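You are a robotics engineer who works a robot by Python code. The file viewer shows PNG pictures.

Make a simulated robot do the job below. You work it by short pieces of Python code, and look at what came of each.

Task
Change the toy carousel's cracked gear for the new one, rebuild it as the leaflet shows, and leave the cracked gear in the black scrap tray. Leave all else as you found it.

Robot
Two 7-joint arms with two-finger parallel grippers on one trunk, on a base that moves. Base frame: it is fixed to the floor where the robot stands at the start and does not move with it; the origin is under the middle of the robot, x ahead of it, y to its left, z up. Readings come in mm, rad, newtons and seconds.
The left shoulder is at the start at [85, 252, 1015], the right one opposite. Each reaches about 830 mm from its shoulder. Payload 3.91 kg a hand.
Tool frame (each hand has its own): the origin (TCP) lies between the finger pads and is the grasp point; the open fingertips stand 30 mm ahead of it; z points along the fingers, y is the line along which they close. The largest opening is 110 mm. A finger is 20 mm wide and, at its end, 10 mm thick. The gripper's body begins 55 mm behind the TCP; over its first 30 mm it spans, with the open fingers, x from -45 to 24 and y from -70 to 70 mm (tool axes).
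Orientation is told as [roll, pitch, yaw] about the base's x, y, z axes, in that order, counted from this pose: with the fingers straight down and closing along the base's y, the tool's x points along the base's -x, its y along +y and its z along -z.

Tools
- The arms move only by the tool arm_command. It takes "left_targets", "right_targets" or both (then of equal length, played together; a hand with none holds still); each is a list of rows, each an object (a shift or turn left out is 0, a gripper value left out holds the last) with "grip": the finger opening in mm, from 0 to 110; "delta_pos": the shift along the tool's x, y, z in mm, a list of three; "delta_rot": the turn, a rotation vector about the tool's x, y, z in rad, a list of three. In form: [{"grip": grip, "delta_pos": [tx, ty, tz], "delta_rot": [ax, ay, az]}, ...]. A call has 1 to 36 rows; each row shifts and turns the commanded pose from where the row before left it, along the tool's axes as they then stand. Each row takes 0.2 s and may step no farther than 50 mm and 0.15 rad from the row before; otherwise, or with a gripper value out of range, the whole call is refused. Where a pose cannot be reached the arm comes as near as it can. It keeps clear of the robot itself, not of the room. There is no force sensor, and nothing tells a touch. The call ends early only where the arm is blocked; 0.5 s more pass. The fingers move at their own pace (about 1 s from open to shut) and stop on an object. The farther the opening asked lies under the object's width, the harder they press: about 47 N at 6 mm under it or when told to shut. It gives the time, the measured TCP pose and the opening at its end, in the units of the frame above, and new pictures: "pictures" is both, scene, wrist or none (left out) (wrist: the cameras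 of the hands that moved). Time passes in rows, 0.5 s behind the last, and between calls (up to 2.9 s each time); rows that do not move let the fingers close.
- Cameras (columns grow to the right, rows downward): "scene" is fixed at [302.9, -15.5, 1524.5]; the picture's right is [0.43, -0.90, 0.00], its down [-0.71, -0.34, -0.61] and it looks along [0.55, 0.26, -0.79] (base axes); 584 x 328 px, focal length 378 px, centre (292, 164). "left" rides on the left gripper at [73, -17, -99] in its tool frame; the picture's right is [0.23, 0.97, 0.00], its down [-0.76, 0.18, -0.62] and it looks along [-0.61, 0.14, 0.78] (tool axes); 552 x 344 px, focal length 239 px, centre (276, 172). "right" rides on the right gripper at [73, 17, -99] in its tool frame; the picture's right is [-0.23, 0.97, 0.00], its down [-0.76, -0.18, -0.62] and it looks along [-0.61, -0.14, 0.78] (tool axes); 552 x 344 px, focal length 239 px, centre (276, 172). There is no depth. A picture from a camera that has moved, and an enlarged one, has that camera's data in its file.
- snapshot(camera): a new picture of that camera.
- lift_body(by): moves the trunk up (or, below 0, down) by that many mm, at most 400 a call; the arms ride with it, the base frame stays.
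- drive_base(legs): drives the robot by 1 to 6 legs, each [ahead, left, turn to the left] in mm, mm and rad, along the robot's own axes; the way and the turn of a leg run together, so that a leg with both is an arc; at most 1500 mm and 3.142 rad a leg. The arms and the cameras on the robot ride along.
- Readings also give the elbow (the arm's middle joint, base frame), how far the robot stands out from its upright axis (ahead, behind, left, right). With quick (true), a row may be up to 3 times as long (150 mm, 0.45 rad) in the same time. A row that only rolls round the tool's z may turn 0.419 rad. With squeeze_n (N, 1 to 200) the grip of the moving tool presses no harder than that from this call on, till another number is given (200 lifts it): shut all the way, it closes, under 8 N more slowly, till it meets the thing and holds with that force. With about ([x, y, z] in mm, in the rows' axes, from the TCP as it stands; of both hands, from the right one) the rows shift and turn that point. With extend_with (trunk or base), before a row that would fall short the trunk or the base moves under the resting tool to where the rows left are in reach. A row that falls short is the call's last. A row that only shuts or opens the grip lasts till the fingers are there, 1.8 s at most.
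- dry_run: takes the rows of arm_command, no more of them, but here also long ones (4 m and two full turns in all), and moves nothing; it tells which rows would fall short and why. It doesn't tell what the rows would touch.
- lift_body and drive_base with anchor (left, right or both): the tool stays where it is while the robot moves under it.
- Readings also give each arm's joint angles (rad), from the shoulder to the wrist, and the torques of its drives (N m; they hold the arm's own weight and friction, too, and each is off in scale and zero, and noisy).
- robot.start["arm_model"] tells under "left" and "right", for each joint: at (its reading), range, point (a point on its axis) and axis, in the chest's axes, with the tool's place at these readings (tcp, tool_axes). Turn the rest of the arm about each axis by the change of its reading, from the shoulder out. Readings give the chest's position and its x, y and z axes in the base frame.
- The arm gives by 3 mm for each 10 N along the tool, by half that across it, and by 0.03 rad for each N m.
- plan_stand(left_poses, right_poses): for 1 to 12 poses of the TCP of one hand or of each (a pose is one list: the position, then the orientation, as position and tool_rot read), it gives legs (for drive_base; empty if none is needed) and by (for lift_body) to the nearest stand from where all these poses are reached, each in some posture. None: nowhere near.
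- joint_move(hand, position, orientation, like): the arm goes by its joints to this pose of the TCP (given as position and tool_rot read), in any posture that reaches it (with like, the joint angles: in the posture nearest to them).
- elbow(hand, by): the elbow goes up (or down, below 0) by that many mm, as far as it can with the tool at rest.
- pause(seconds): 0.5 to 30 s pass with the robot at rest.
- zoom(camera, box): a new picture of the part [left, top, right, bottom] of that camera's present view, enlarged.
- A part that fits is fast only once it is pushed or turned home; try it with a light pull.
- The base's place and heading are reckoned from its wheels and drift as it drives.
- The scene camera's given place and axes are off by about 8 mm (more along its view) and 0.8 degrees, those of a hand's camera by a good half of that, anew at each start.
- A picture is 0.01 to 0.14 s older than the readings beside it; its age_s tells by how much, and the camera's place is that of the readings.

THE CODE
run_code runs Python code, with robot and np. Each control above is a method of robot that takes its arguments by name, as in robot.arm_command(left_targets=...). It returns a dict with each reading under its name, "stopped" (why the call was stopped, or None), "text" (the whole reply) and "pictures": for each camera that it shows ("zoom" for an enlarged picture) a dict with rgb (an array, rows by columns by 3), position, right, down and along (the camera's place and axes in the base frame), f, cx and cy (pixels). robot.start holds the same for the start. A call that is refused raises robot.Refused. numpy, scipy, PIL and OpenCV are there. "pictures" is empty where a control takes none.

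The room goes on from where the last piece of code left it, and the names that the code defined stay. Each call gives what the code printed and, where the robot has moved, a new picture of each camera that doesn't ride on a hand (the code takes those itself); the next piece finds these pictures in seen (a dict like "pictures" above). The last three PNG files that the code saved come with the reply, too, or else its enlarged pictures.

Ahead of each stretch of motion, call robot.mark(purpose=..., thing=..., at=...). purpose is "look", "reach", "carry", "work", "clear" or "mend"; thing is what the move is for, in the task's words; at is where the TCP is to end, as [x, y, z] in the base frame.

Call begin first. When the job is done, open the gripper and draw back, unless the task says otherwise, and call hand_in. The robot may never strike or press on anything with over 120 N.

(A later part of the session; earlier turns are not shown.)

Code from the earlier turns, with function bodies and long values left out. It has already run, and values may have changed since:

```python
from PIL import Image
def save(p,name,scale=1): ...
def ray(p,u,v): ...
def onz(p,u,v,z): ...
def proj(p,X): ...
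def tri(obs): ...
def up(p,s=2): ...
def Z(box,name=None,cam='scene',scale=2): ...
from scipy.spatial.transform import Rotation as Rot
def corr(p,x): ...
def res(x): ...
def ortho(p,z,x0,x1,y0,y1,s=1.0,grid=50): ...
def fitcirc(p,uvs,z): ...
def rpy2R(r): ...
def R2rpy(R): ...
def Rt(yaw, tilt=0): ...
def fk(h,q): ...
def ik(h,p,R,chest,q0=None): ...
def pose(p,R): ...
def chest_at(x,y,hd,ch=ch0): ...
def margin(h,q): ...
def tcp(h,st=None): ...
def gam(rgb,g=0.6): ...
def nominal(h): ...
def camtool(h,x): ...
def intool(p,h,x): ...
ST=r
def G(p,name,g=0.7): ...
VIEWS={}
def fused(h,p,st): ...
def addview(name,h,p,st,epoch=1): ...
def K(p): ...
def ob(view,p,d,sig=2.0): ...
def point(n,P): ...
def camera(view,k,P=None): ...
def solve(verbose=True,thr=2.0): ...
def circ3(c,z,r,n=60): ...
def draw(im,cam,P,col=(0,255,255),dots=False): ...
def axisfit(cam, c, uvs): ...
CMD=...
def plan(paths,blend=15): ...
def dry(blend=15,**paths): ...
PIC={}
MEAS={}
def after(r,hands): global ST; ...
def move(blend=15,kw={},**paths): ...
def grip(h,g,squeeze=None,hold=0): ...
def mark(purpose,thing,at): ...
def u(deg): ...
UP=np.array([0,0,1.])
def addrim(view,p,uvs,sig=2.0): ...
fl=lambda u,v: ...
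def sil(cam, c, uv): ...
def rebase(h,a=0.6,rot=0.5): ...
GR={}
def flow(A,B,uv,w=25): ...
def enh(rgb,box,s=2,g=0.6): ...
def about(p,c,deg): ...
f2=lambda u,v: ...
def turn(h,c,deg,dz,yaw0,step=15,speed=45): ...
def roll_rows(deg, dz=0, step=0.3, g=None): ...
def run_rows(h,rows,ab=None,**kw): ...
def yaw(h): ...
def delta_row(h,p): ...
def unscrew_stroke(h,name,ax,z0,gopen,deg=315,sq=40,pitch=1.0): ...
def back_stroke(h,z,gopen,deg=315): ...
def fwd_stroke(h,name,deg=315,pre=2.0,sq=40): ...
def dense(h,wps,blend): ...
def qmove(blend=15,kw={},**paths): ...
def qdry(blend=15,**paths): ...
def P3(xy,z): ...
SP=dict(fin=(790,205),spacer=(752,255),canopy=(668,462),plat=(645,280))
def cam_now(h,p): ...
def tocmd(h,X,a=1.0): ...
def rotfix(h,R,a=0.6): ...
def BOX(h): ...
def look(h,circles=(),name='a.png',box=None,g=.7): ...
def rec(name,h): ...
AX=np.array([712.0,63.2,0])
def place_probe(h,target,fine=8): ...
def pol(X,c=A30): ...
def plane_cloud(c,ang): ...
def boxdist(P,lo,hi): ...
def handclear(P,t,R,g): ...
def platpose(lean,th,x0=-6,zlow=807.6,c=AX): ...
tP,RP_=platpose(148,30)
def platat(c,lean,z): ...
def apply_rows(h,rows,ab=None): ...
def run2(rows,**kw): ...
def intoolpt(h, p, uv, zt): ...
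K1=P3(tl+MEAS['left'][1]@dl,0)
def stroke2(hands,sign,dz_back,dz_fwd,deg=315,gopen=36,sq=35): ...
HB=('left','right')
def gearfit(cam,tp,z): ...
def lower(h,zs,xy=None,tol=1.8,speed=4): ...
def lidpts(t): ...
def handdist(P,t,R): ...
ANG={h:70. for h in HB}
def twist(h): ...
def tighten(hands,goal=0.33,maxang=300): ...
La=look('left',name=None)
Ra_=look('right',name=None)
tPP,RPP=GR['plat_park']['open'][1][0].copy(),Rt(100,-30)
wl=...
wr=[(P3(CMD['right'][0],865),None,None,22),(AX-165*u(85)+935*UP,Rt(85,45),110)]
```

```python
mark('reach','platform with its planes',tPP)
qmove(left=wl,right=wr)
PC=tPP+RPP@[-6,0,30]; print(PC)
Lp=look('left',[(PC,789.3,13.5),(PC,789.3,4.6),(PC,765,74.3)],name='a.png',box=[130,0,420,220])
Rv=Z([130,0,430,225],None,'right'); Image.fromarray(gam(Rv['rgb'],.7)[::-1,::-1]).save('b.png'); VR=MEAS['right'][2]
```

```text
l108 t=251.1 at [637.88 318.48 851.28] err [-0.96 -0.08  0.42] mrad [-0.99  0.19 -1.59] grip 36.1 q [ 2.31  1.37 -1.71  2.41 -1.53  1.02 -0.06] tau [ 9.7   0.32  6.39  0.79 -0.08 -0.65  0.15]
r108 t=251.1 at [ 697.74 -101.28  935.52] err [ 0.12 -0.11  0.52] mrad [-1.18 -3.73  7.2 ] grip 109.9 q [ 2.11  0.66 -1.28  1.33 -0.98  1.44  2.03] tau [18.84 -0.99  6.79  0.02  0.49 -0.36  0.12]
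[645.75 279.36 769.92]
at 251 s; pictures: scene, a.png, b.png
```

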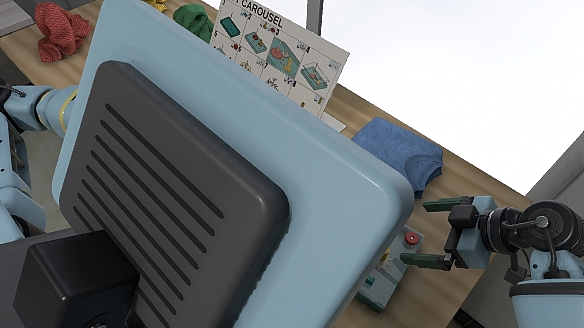

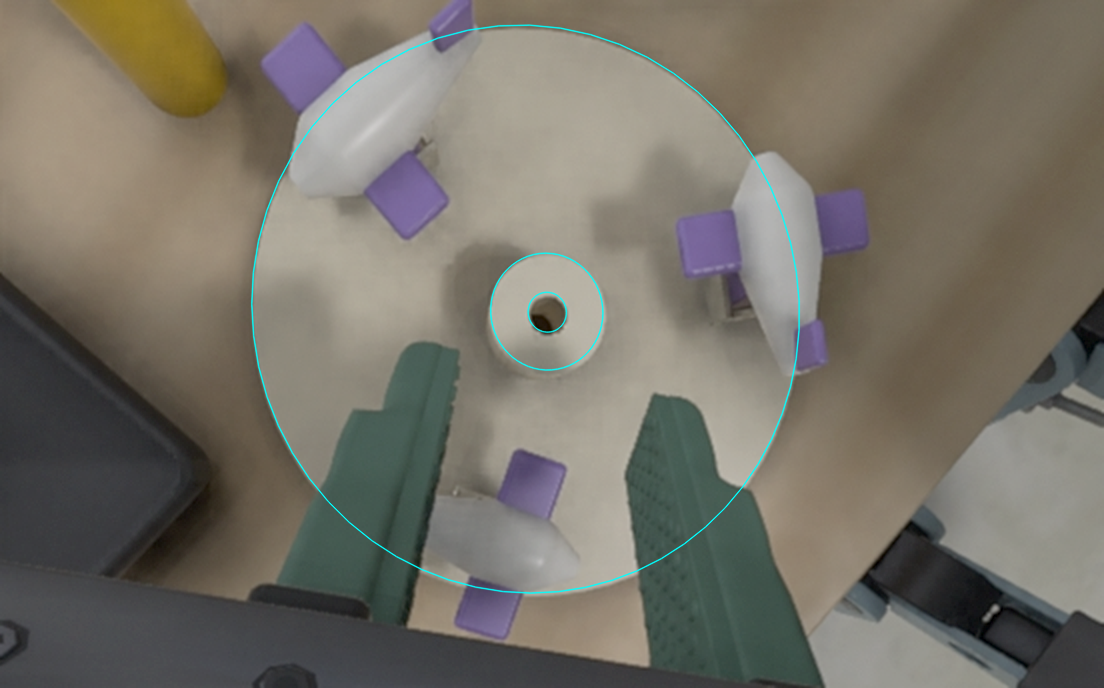

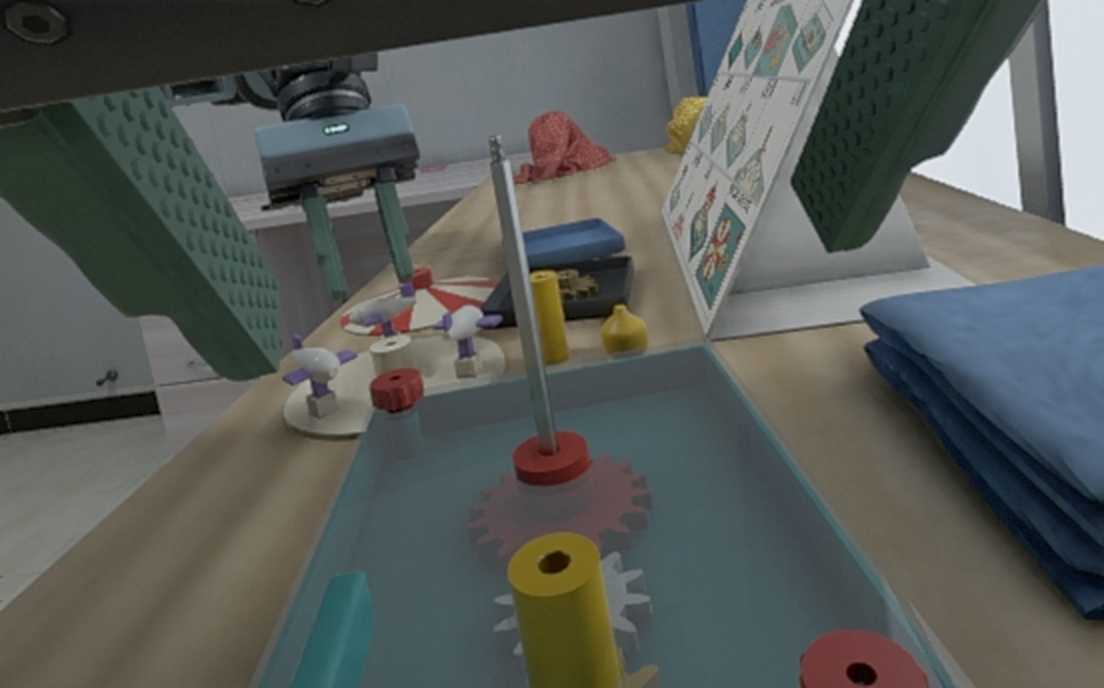

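```python
move(left=[(tocmd('left',tPP+[0,0.2,0.2],0.7),RPP,36,16)])
Lp=look('left',name=None,box=[130,0,420,220]); Lq=look('left',name=None)
Image.fromarray(gam(np.vstack([GR['plat']['wide']['rgb'],Lp['rgb']]),.7)).save('a.png')
```

```text
l109 t=252.6 at [645.13 289.26 798.89] err [ 0.41 -0.01  0.08] mrad [-0.25  0.21 -1.94] grip 36.1 q [ 2.21  1.24 -1.81  2.36 -1.74  0.89  0.05] tau [10.28  0.71  6.36  1.97 -0.27 -0.75  0.25]
at 253 s; pictures: scene, a.png
```

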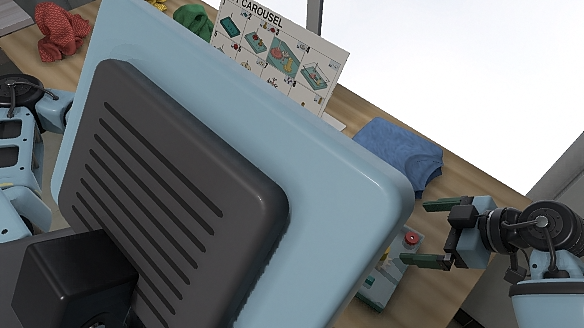

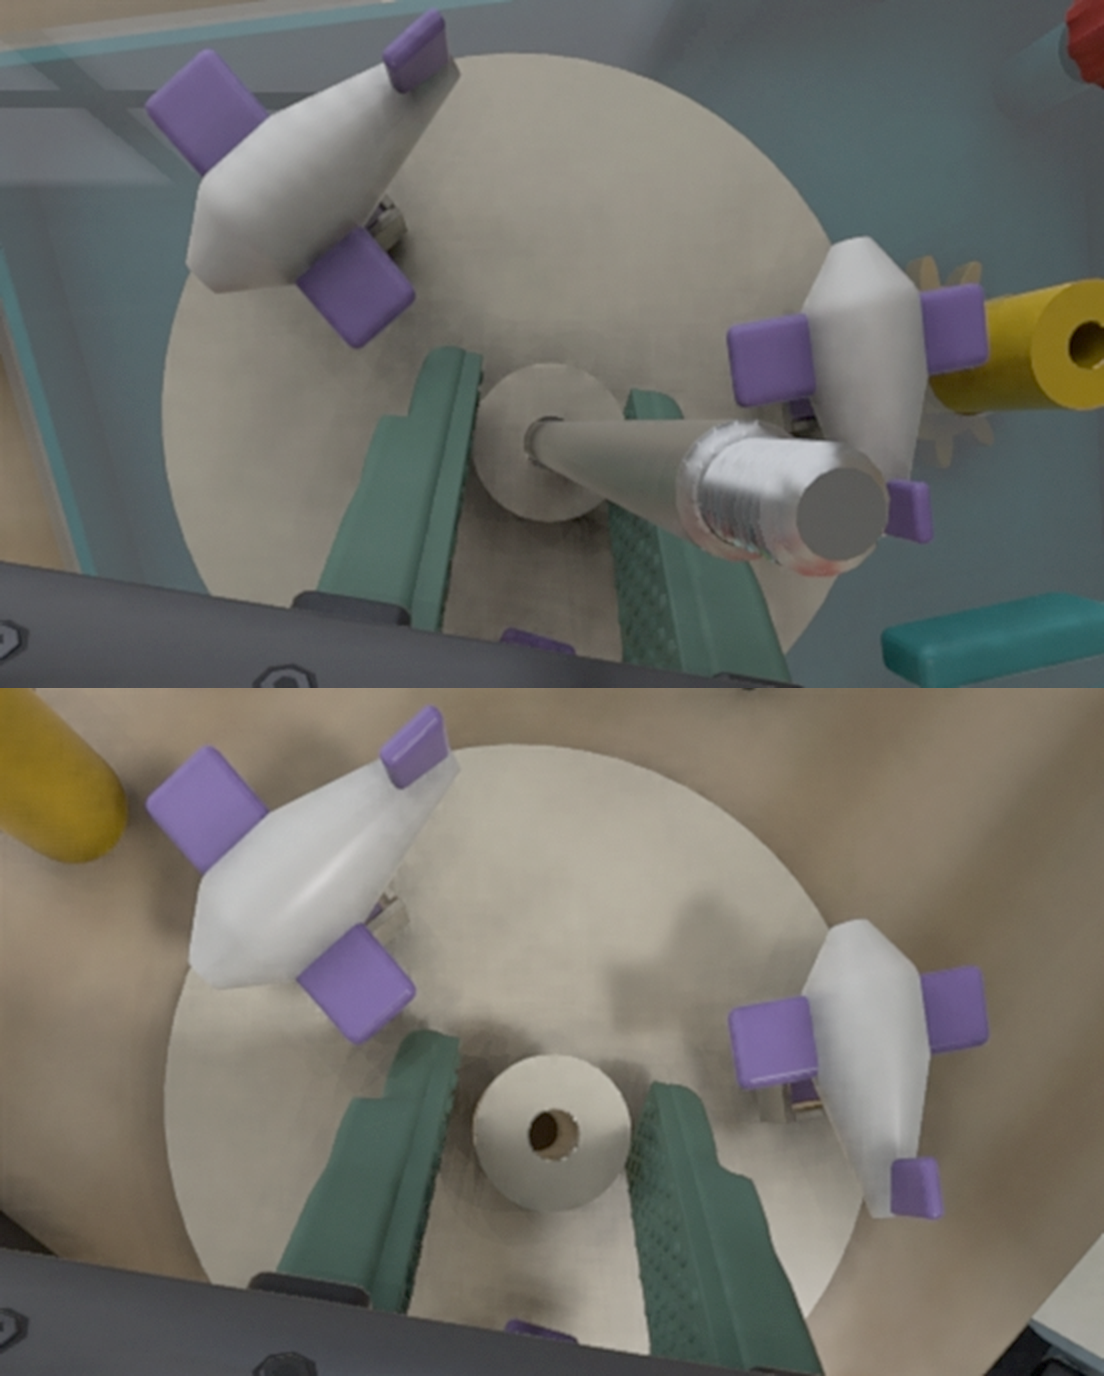

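```python
mark('carry','platform with its planes',tP)
run_rows('left',[dict(grip=0.,delta_pos=[-0.4,0.3,0.]),dict(grip=0.)],squeeze_n=35)
tTop=GR['plat']['top'][1][0]
a3=platat(SP['plat'],100,880); a2=platat((670,200),120,975)
w=[(P3(CMD['left'][0],815),None,None,10),(P3(CMD['left'][0],880),None,None,24),(*a2,None,26),(P3(tTop,992),RP_,None,26),(P3(tTop,978),None,None,8)]
dry(left=w,blend=10)
move(left=w,blend=10)
Lq=look('left',name=None,box=[226,112,318,169]); Lq0=look('left',name=None)
Image.fromarray(gam(np.vstack([GR['plat']['top'][0]['rgb'],Lq0['rgb']]),.7)).save('a.png'); G(Lq,'c.png')
Rv=Z([220,150,380,225],None,'right'); Image.fromarray(gam(Rv['rgb'],.7)[::-1,::-1]).save('b.png')
```

```text
l110 t=253.7 at [644.91 289.25 798.89] err [ 0.54 -0.31  0.28] mrad [-0.47  0.99 -2.33] grip 27.5 q [ 2.21  1.24 -1.81  2.36 -1.74  0.89  0.05] tau [10.59  0.8   6.3   1.64 -0.12 -0.71  0.18]
18 rows: every row is in reach
l111 t=257.7 at [702.66  68.29 978.8 ] err [-1.52  0.13  0.8 ] mrad [ 0.65 -2.4   0.3 ] grip 27.5 q [ 2.64  0.36 -1.71  1.82 -1.65  1.31  1.25] tau [17.27  2.78  7.72 -2.49 -0.74 -0.44  0.15]
at 258 s; pictures: scene, a.png, c.png, b.png
```

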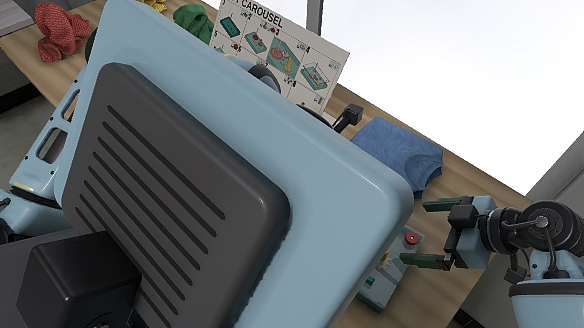

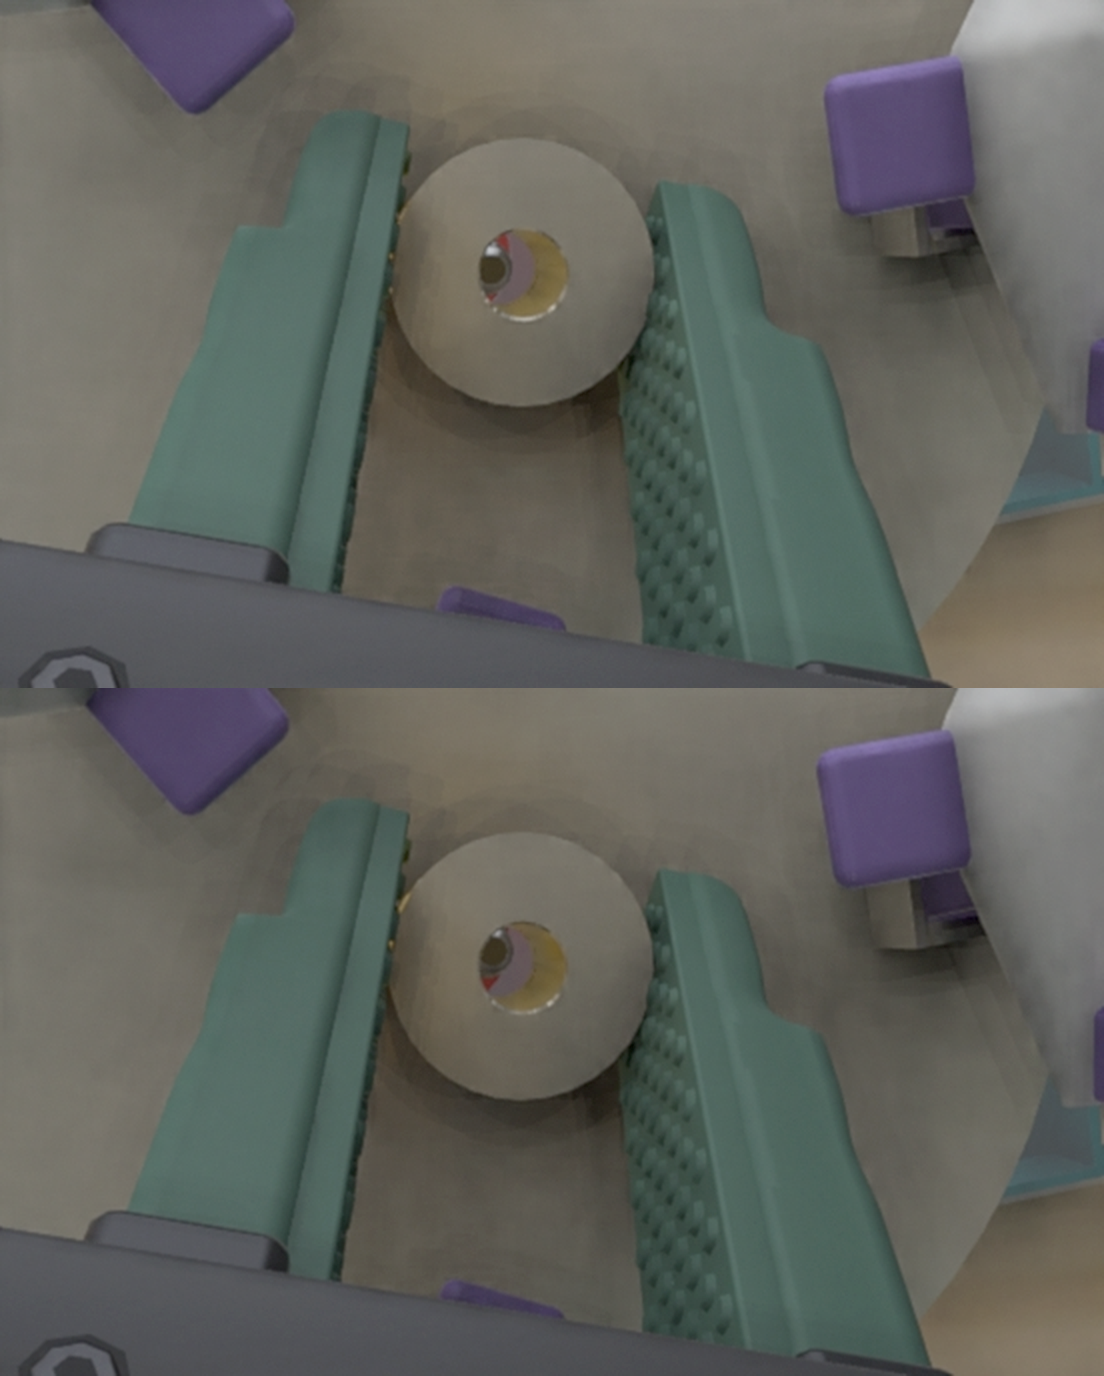

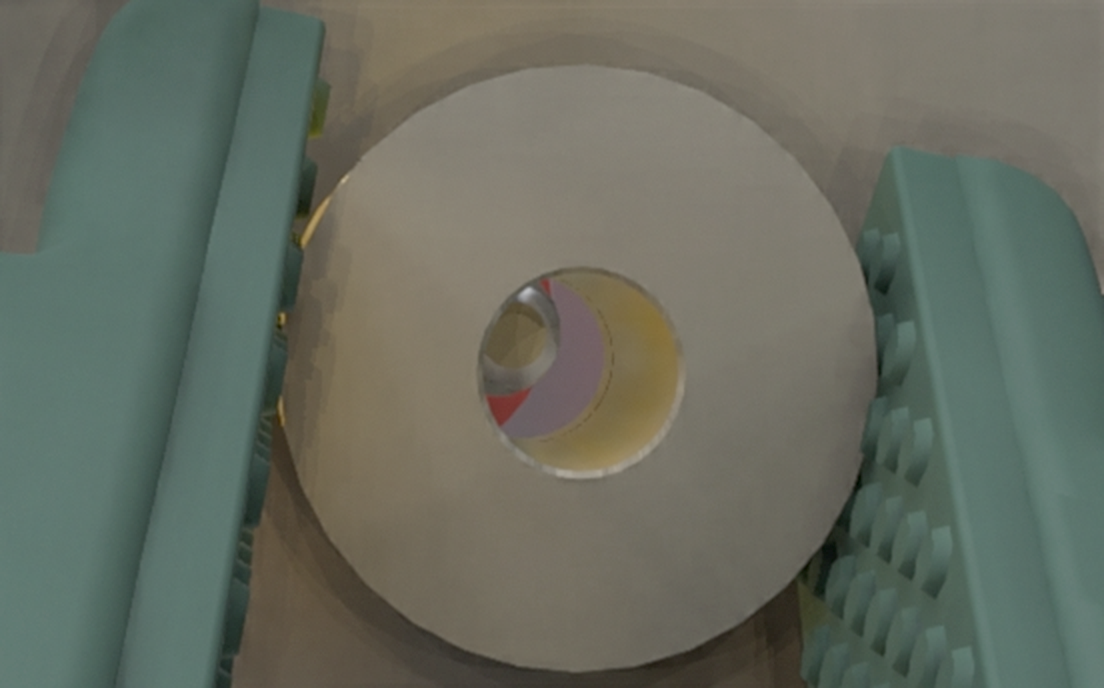

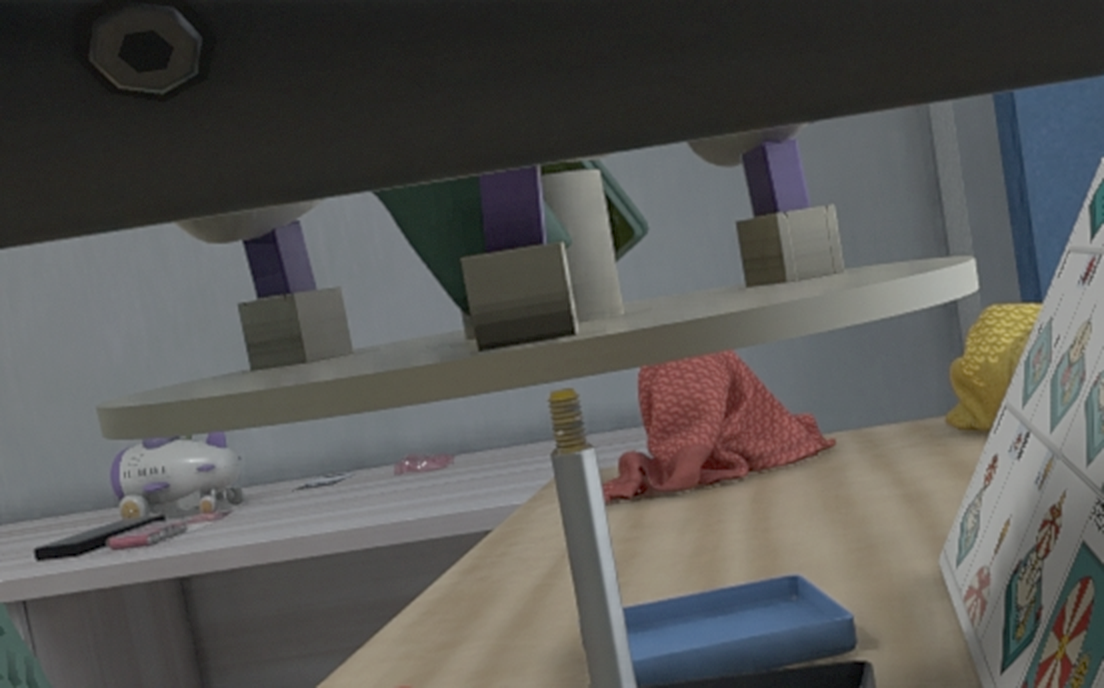

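```python
c_=cam_now('left',Lq); zt=MEAS['left'][0][2]
hole=onz(c_,581,372,zt-10.0); tip=onz(c_,516,335,931.6); print(hole,tip,tip-hole)
c0=camera(GR['plat']['top'][1][2],K(GR['plat']['top'][0])); print('at removal',onz(c0,492,269,931.6)-onz(c0,524,275,tTop[2]-10))
xy=CMD['left'][0][:2]+(tip-hole)[:2]
move(left=[(P3(xy,975),None,None,3),(P3(xy,965),None,None,4)],blend=0)
Lq=look('left',name='a.png',box=[226,112,318,169])
if MEAS['left'][0][2]<966.8:
    lower('left',[954],speed=4)
    Lq=look('left',name='b.png',box=[226,112,318,169])
```

```text
[710.55  63.44 968.8 ] [711.38  62.8  931.6 ] [  0.83  -0.64 -37.2 ]
at removal [ -0.36   0.04 -39.47]
l112 t=258.9 at [705.21  66.75 965.86] err [ 0.2  -0.78  0.86] mrad [-1.04 -2.24 -0.96] grip 27.5 q [ 2.62  0.36 -1.72  1.83 -1.67  1.3   1.26] tau [17.11  1.79  7.43 -2.26 -0.87 -0.43  0.17]
l113 t=260.0 at [704.54  65.83 953.93] err [-0.47 -1.7   0.53] mrad [-0.68 -0.91 -1.31] grip 27.5 q [ 2.6   0.36 -1.73  1.84 -1.7   1.29  1.28] tau [18.2   2.04  7.7  -2.28 -0.71 -0.34  0.17]
at 260 s; pictures: scene, a.png, b.png
```

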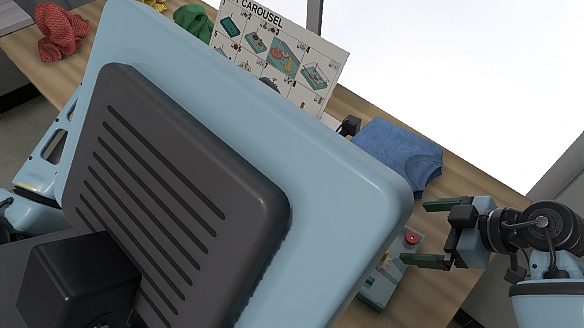

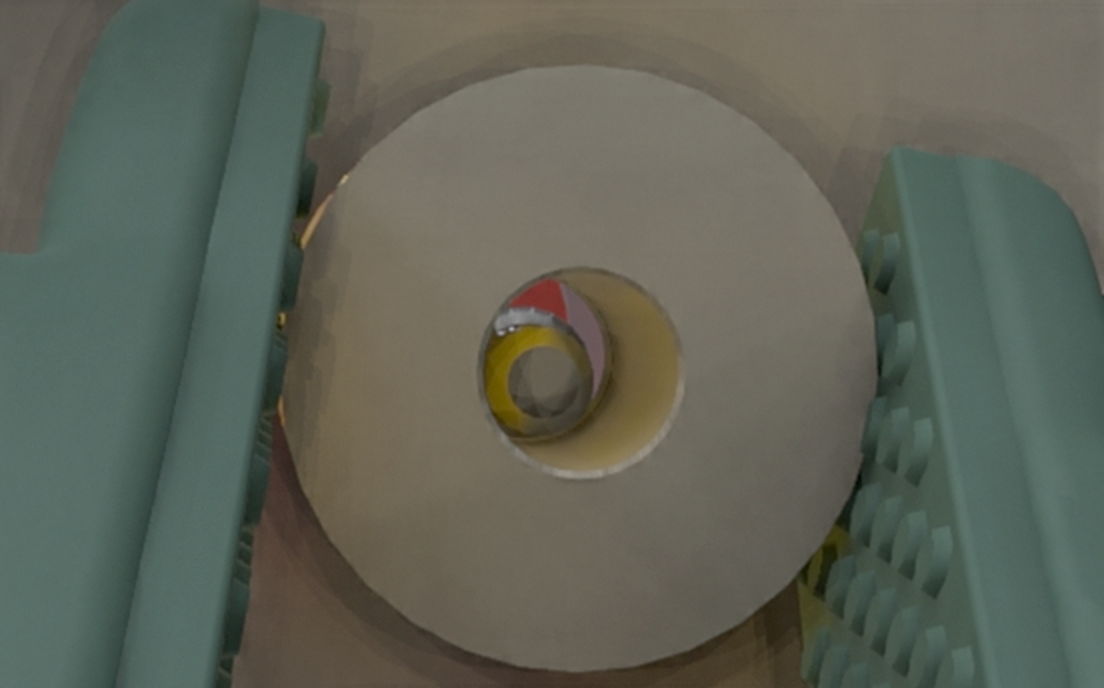

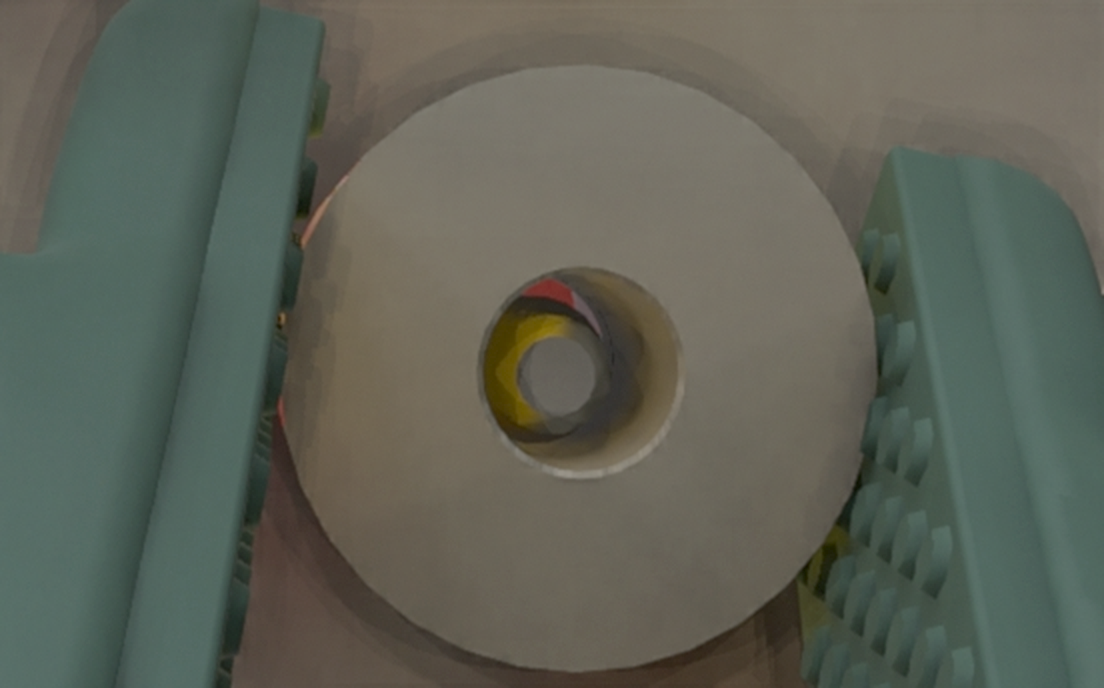

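```python
mark('carry','platform',(704.3,68.3,838.5))
xy=CMD['left'][0][:2]+np.array([-0.6,0.6])
ok=lower('left',[915,875,853],xy=xy,speed=14)
print(ok, MEAS['left'][0], ST['left_joint torques'])
p=look('left',name='a.png',box=[150,100,450,344])
q=Z([130,0,430,344],None,'right'); Image.fromarray(gam(q['rgb'],.7)[::-1,::-1]).save('b.png')
```

```text
l114 t=261.2 at [704.02  67.78 913.67] err [-0.39 -0.35 -0.8 ] mrad [-1.72 -1.75 -0.81] grip 27.5 q [ 2.54  0.36 -1.79  1.88 -1.79  1.24  1.34] tau [17.63  1.88  7.44 -1.83 -0.82 -0.23  0.21]
l115 t=262.3 at [704.6   66.97 874.02] err [ 0.19 -1.16 -0.45] mrad [-2.38 -2.03 -0.18] grip 27.5 q [ 2.47  0.36 -1.83  1.89 -1.89  1.2   1.39] tau [17.88  1.86  7.5  -1.08 -0.85 -0.2   0.18]
l116 t=263.3 at [704.76  66.82 852.8 ] err [ 0.35 -1.31  0.33] mrad [-1.15 -2.72  0.17] grip 27.5 q [ 2.46  0.34 -1.87  1.9  -1.92  1.17  1.42] tau [17.94  1.9   7.68 -1.25 -0.87 -0.29  0.19]
True [704.76  66.82 852.8 ] [17.94, 1.9, 7.68, -1.25, -0.87, -0.29, 0.19]
at 263 s; pictures: scene, a.png, b.png
```

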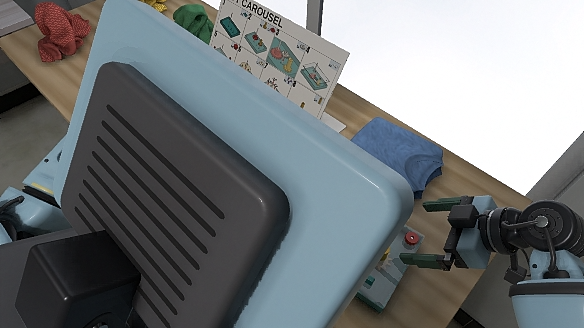

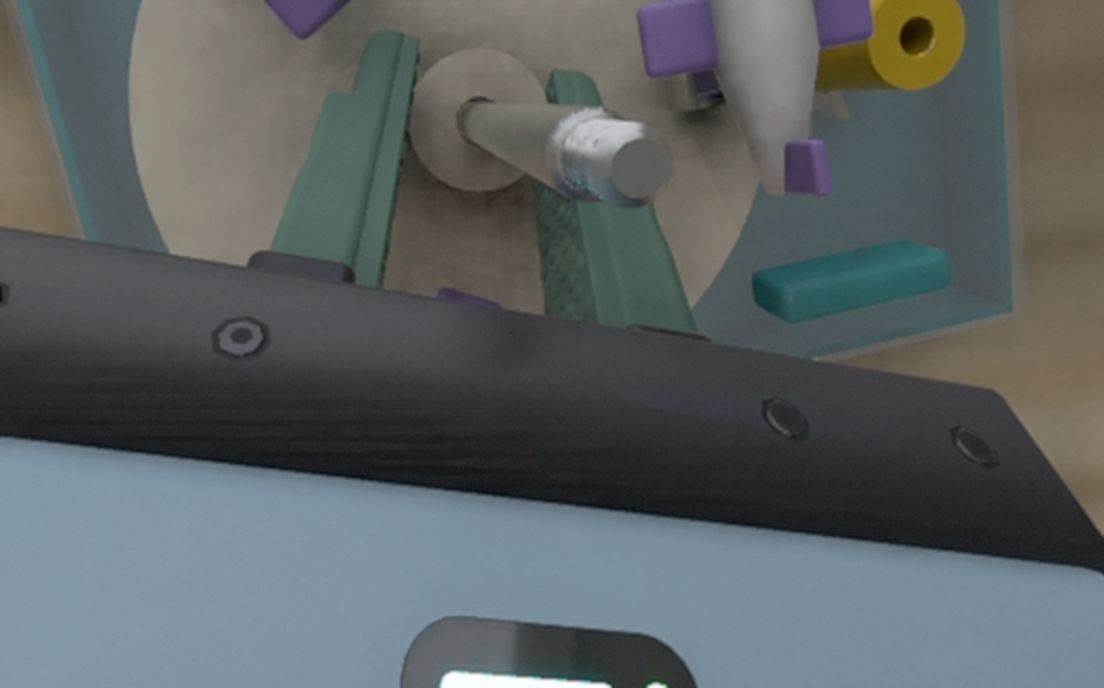

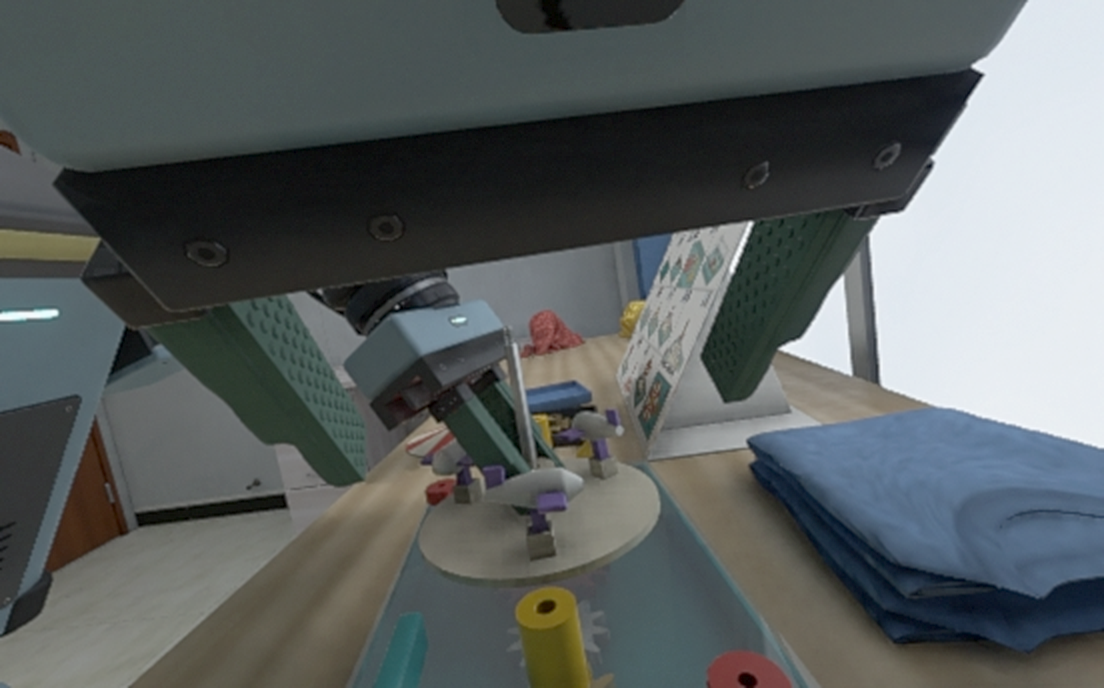

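```python
xy=CMD['left'][0][:2]+np.array([-0.2,0.6])
ok=lower('left',[843,839.5,837.5],xy=xy,speed=4,tol=1.4)
print(ok, MEAS['left'][0], ST['left_joint torques'])
p=look('left',name='a.png')
G(GR['plat']['z'],'c.png')
q=Z([170,0,390,160],None,'right'); Image.fromarray(gam(q['rgb'],.7)[::-1,::-1]).save('b.png')
```

```text
l117 t=264.1 at [703.7   68.63 843.47] err [-0.51 -0.1   0.8 ] mrad [-2.37 -2.8  -2.71] grip 27.5 q [ 2.44  0.35 -1.88  1.9  -1.95  1.16  1.43] tau [17.61  2.79  7.1  -0.58 -0.63 -0.03  0.22]
l118 t=264.6 at [704.92  67.38 839.13] err [ 0.71 -1.35 -0.04] mrad [-0.55 -1.27 -0.33] grip 27.5 q [ 2.43  0.34 -1.88  1.9  -1.96  1.16  1.44] tau [18.32  1.62  7.5  -0.78 -0.7  -0.02  0.21]
l119 t=265.1 at [703.41  67.78 839.5 ] err [-0.81 -0.95  2.34] mrad [-0.57 -2.72 -0.99] grip 27.5 q [ 2.43  0.34 -1.88  1.9  -1.96  1.16  1.44] tau [16.42  1.3   6.72 -0.84 -0.51 -0.15  0.16]
resistance at 839.5019470228979
False [703.41  67.78 839.5 ] [16.42, 1.3, 6.72, -0.84, -0.51, -0.15, 0.16]
at 265 s; pictures: scene, a.png, c.png, b.png
```

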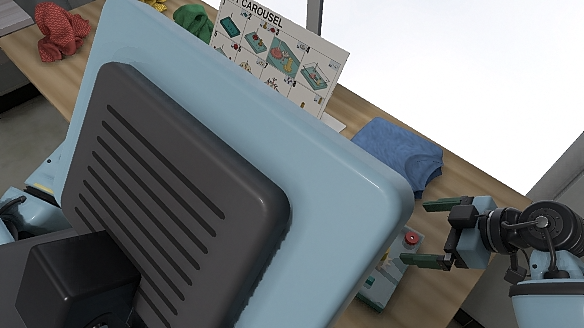

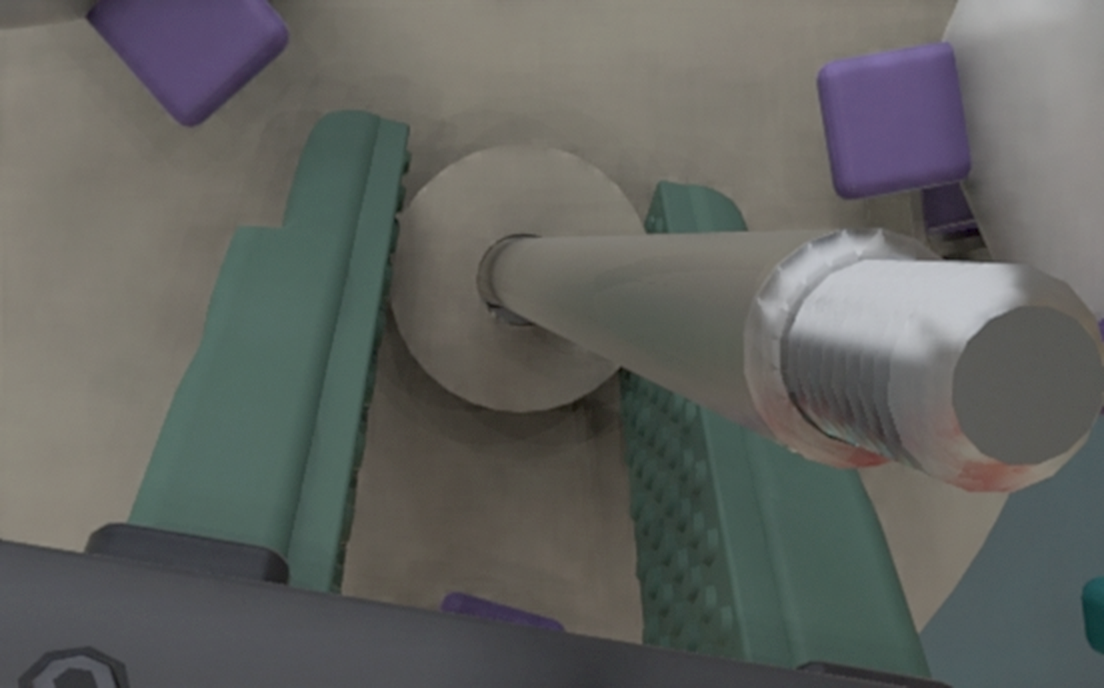

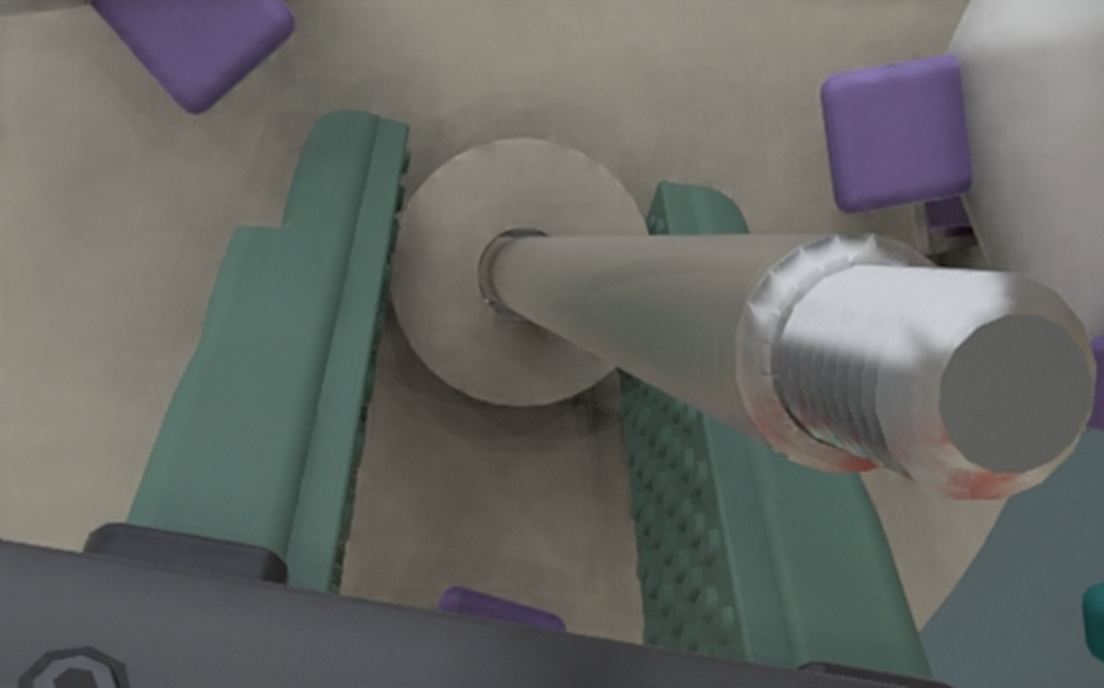

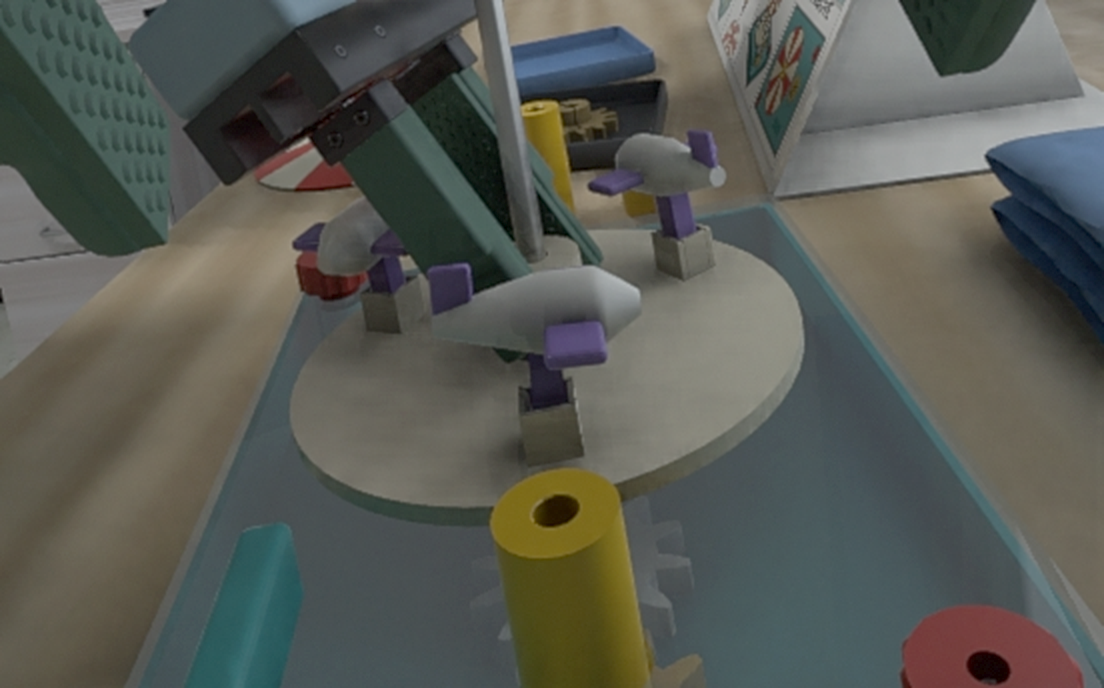

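```python
h='left'
p0,R0,_=CMD[h]
pr=p0+np.array([0,0,1.8])
back=pr-125*R0[:,2]
mark('clear','platform',back)
run_rows(h,[dict(delta_pos=delta_row(h,pr)),dict(grip=36.)])
sp,Rs=GR['spacer_park']['cmd']; print(sp,GR['spacer_park']['meas'][0],yaw(h))
path=[(pr-40*R0[:,2],R0,36,20),(back,R0,36,40),(np.array([705,190,935.]),Rt(60,-10),36,45),(P3(sp[:2],890),Rs,36,45),(P3(sp[:2],860),Rs,36,25)]
print(qdry(left=path) if 'qdry' in globals() else None)
q=Z([170,0,390,160],None,'right'); Image.fromarray(gam(q['rgb'],.7)[::-1,::-1]).save('b.png')
p=look('left',name='a.png')
```

```text
l120 t=265.8 at [703.36  67.85 839.41] err [-0.85 -0.88  0.44] mrad [-108.62   29.49  405.24] grip 36.1 q [ 2.43  0.34 -1.88  1.9  -1.96  1.16  1.44] tau [17.4   1.69  7.22 -0.69 -0.65 -0.25  0.2 ]
[752.  255.  826.6] [752.23 255.27 828.03] 0.0
17 rows: left hand would fall short: row 12, 13, 14, 15, 16, 17 (row 12: joint 1, 7 at its end (1 is at the shoulder); short by 4.0 mm and 0.122 rad; another posture of the arm reaches the last pose; with extend_with the robot looks for a place from which the rows are in reach)
None
at 266 s; pictures: scene, b.png, a.png
```

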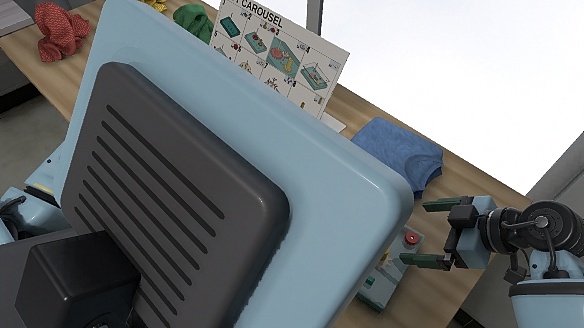

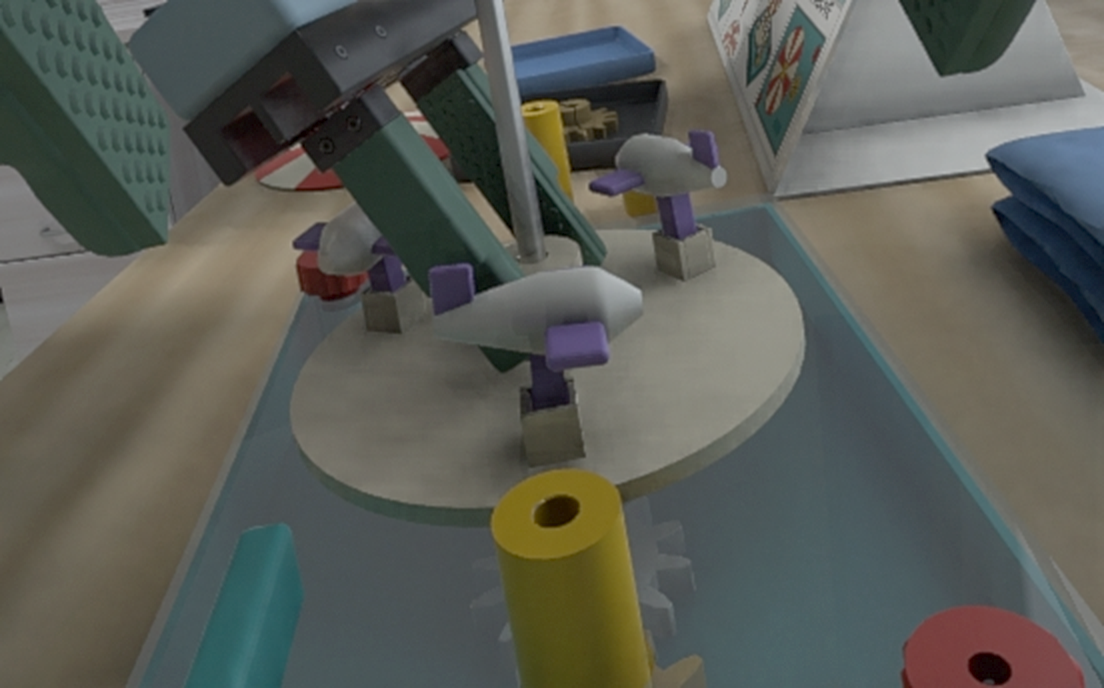

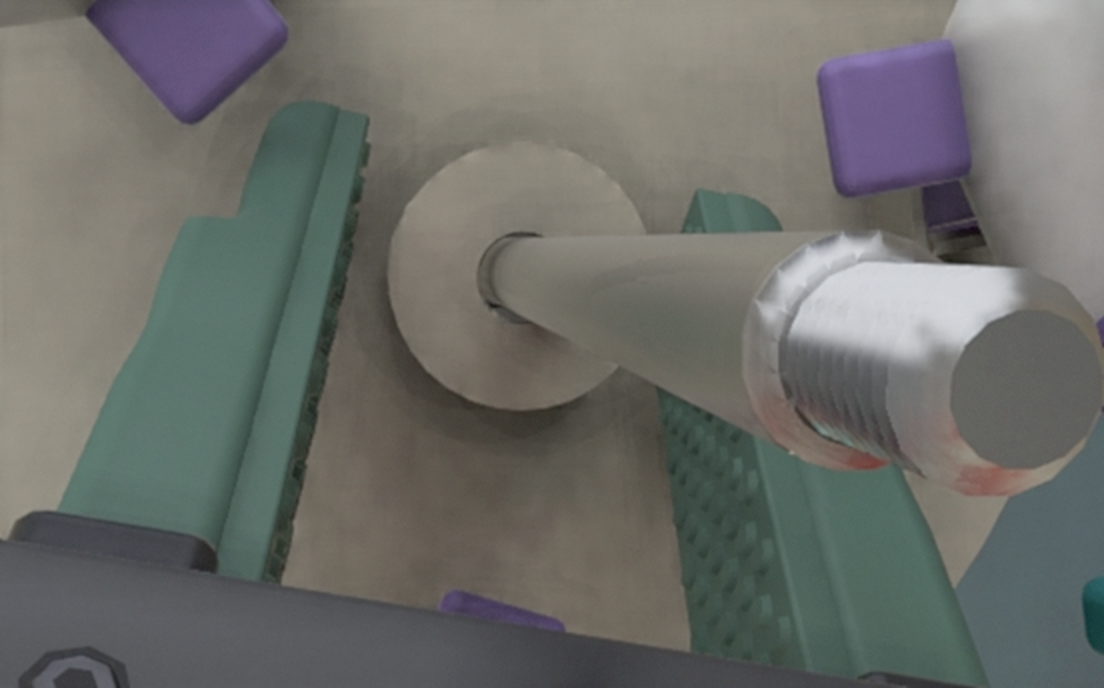

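```python
R0=np.array([[-1.,0,0],[0,1,0],[0,0,-1]])
print(Rt(148,-30)-CMD['left'][1])
addview('l120','left',PIC['left'],ST); VIEWS['l120']['pic']=PIC['left']; MEAS['left']=(VIEWS['l120']['t'],VIEWS['l120']['R'],'l120')
print(MEAS['left'],yaw('left'))
RL=CMD['left'][1].copy()
path=[(pr-40*RL[:,2],RL,36,20),(back,RL,36,40),(np.array([705,190,935.]),Rt(60,-10),36,45),(P3(sp[:2],890),Rs,36,45),(P3(sp[:2],860),Rs,36,25)]
qdry(left=path)
print(np.degrees(R2rpy(Rs)))
```

```text
[[0. 0. 0.]
 [0. 0. 0.]
 [0. 0. 0.]]
(array([703.36,  67.85, 839.41]), array([[ 0.73, -0.53,  0.43],
       [-0.46, -0.85, -0.27],
       [ 0.5 , -0.  , -0.87]]), 'l120') 148.0
16 rows: every row is in reach
[  0.   0. -30.]
at 266 s; pictures: scene
```

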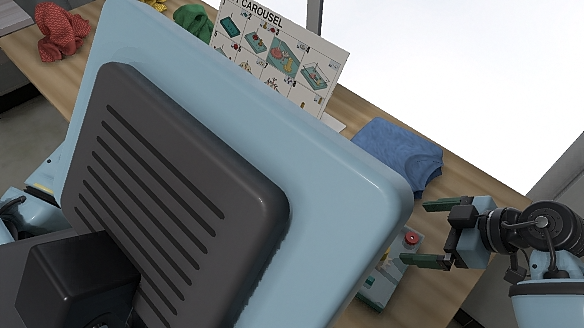

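```python
mark('clear','platform',back)
qmove(left=path[:2])
mark('reach','spacer',(752.1,255.2,828))
path2=[(np.array([705,190,935.]),Rt(60,-10),36,45),(P3(sp[:2],890),Rs,36,45),(P3(sp[:2],858),Rs,36,25),(P3(sp[:2],828),Rs,36,14)]
qmove(left=path2)
p=look('left',name='a.png'); G(GR['spacer_park']['open'],'c.png')
q=Z([130,0,430,225],None,'right'); Image.fromarray(gam(q['rgb'],.7)[::-1,::-1]).save('b.png')
```

```text
l121 t=267.7 at [651.08 101.86 946.83] err [-0.13  0.01 -0.39] mrad [-2.72 -1.82  0.18] grip 36.1 q [ 2.63  0.44 -1.72  2.09 -1.72  1.32  1.45] tau [15.42  1.38  6.82 -1.96 -0.57 -0.17  0.16]
l122 t=271.2 at [751.45 254.92 828.72] err [-0.55 -0.08  0.72] mrad [ 1.86 -1.01 -0.45] grip 36.1 q [ 2.23  0.76 -1.63  1.78 -1.54  1.54 -2.33] tau [16.89  1.45  7.13  0.72 -0.22 -0.26  0.22]
Traceback (most recent call last):
  File "code112", line 6, in <module>
    p=look('left',name='a.png'); G(GR['spacer_park']['open'],'c.png')
                                 ~^^^^^^^^^^^^^^^^^^^^^^^^^^^^^^^^^^^
  File "code15", line 5, in G
    def G(p,name,g=0.7): Image.fromarray(gam(p['rgb'],g)).save(name)
                                             ~^^^^^^^
TypeError: tuple indices must be integers or slices, not str
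at 271 s; pictures: scene, a.png
```

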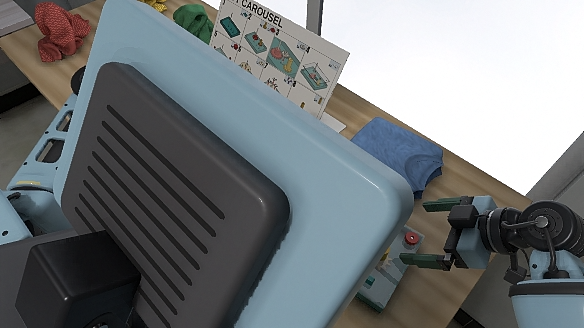

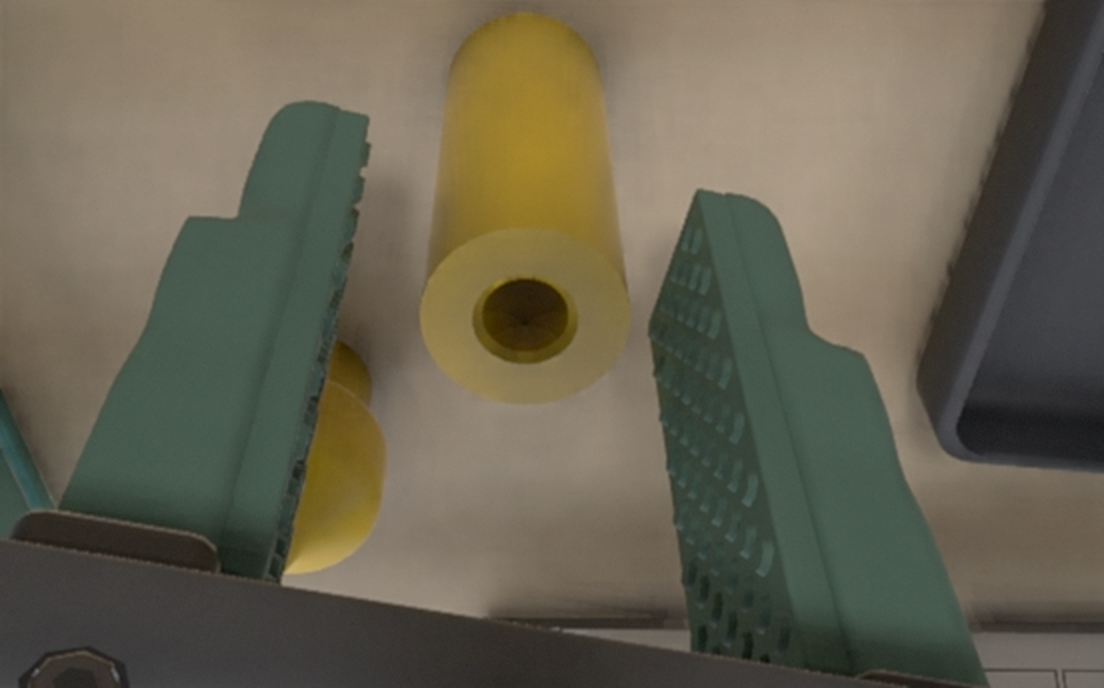

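```python
h='left'
grip(h,0,squeeze=20)
rec('spacer2',h)
G(GR['spacer2']['z'],'a.png'); G(GR['spacer']['z'],'c.png')
print(GR['spacer']['meas'],GR['spacer']['cmd'],GR['spacer']['w'], np.degrees(R2rpy(GR['spacer']['cmd'][1])))
```

```text
l123 t=272.6 at [751.29 255.28 828.81] err [-0.71  0.28  0.81] mrad [ 2.02 -0.91 -0.52] grip 20.8 q [ 2.23  0.76 -1.62  1.78 -1.54  1.54 -2.33] tau [17.15  1.14  7.46  0.53 -0.12 -0.17  0.21]
(array([712.48,  62.95, 897.82]), array([[-0.87,  0.5 , -0.  ],
       [ 0.5 ,  0.87,  0.  ],
       [ 0.  , -0.  , -1.  ]]), 'l32') [array([712.61,  63.  , 898.61]), array([[-0.87,  0.5 ,  0.  ],
       [ 0.5 ,  0.87,  0.  ],
       [ 0.  ,  0.  , -1.  ]])] 21.0 [  0.   0. -30.]
at 273 s; pictures: scene, a.png, c.png
```

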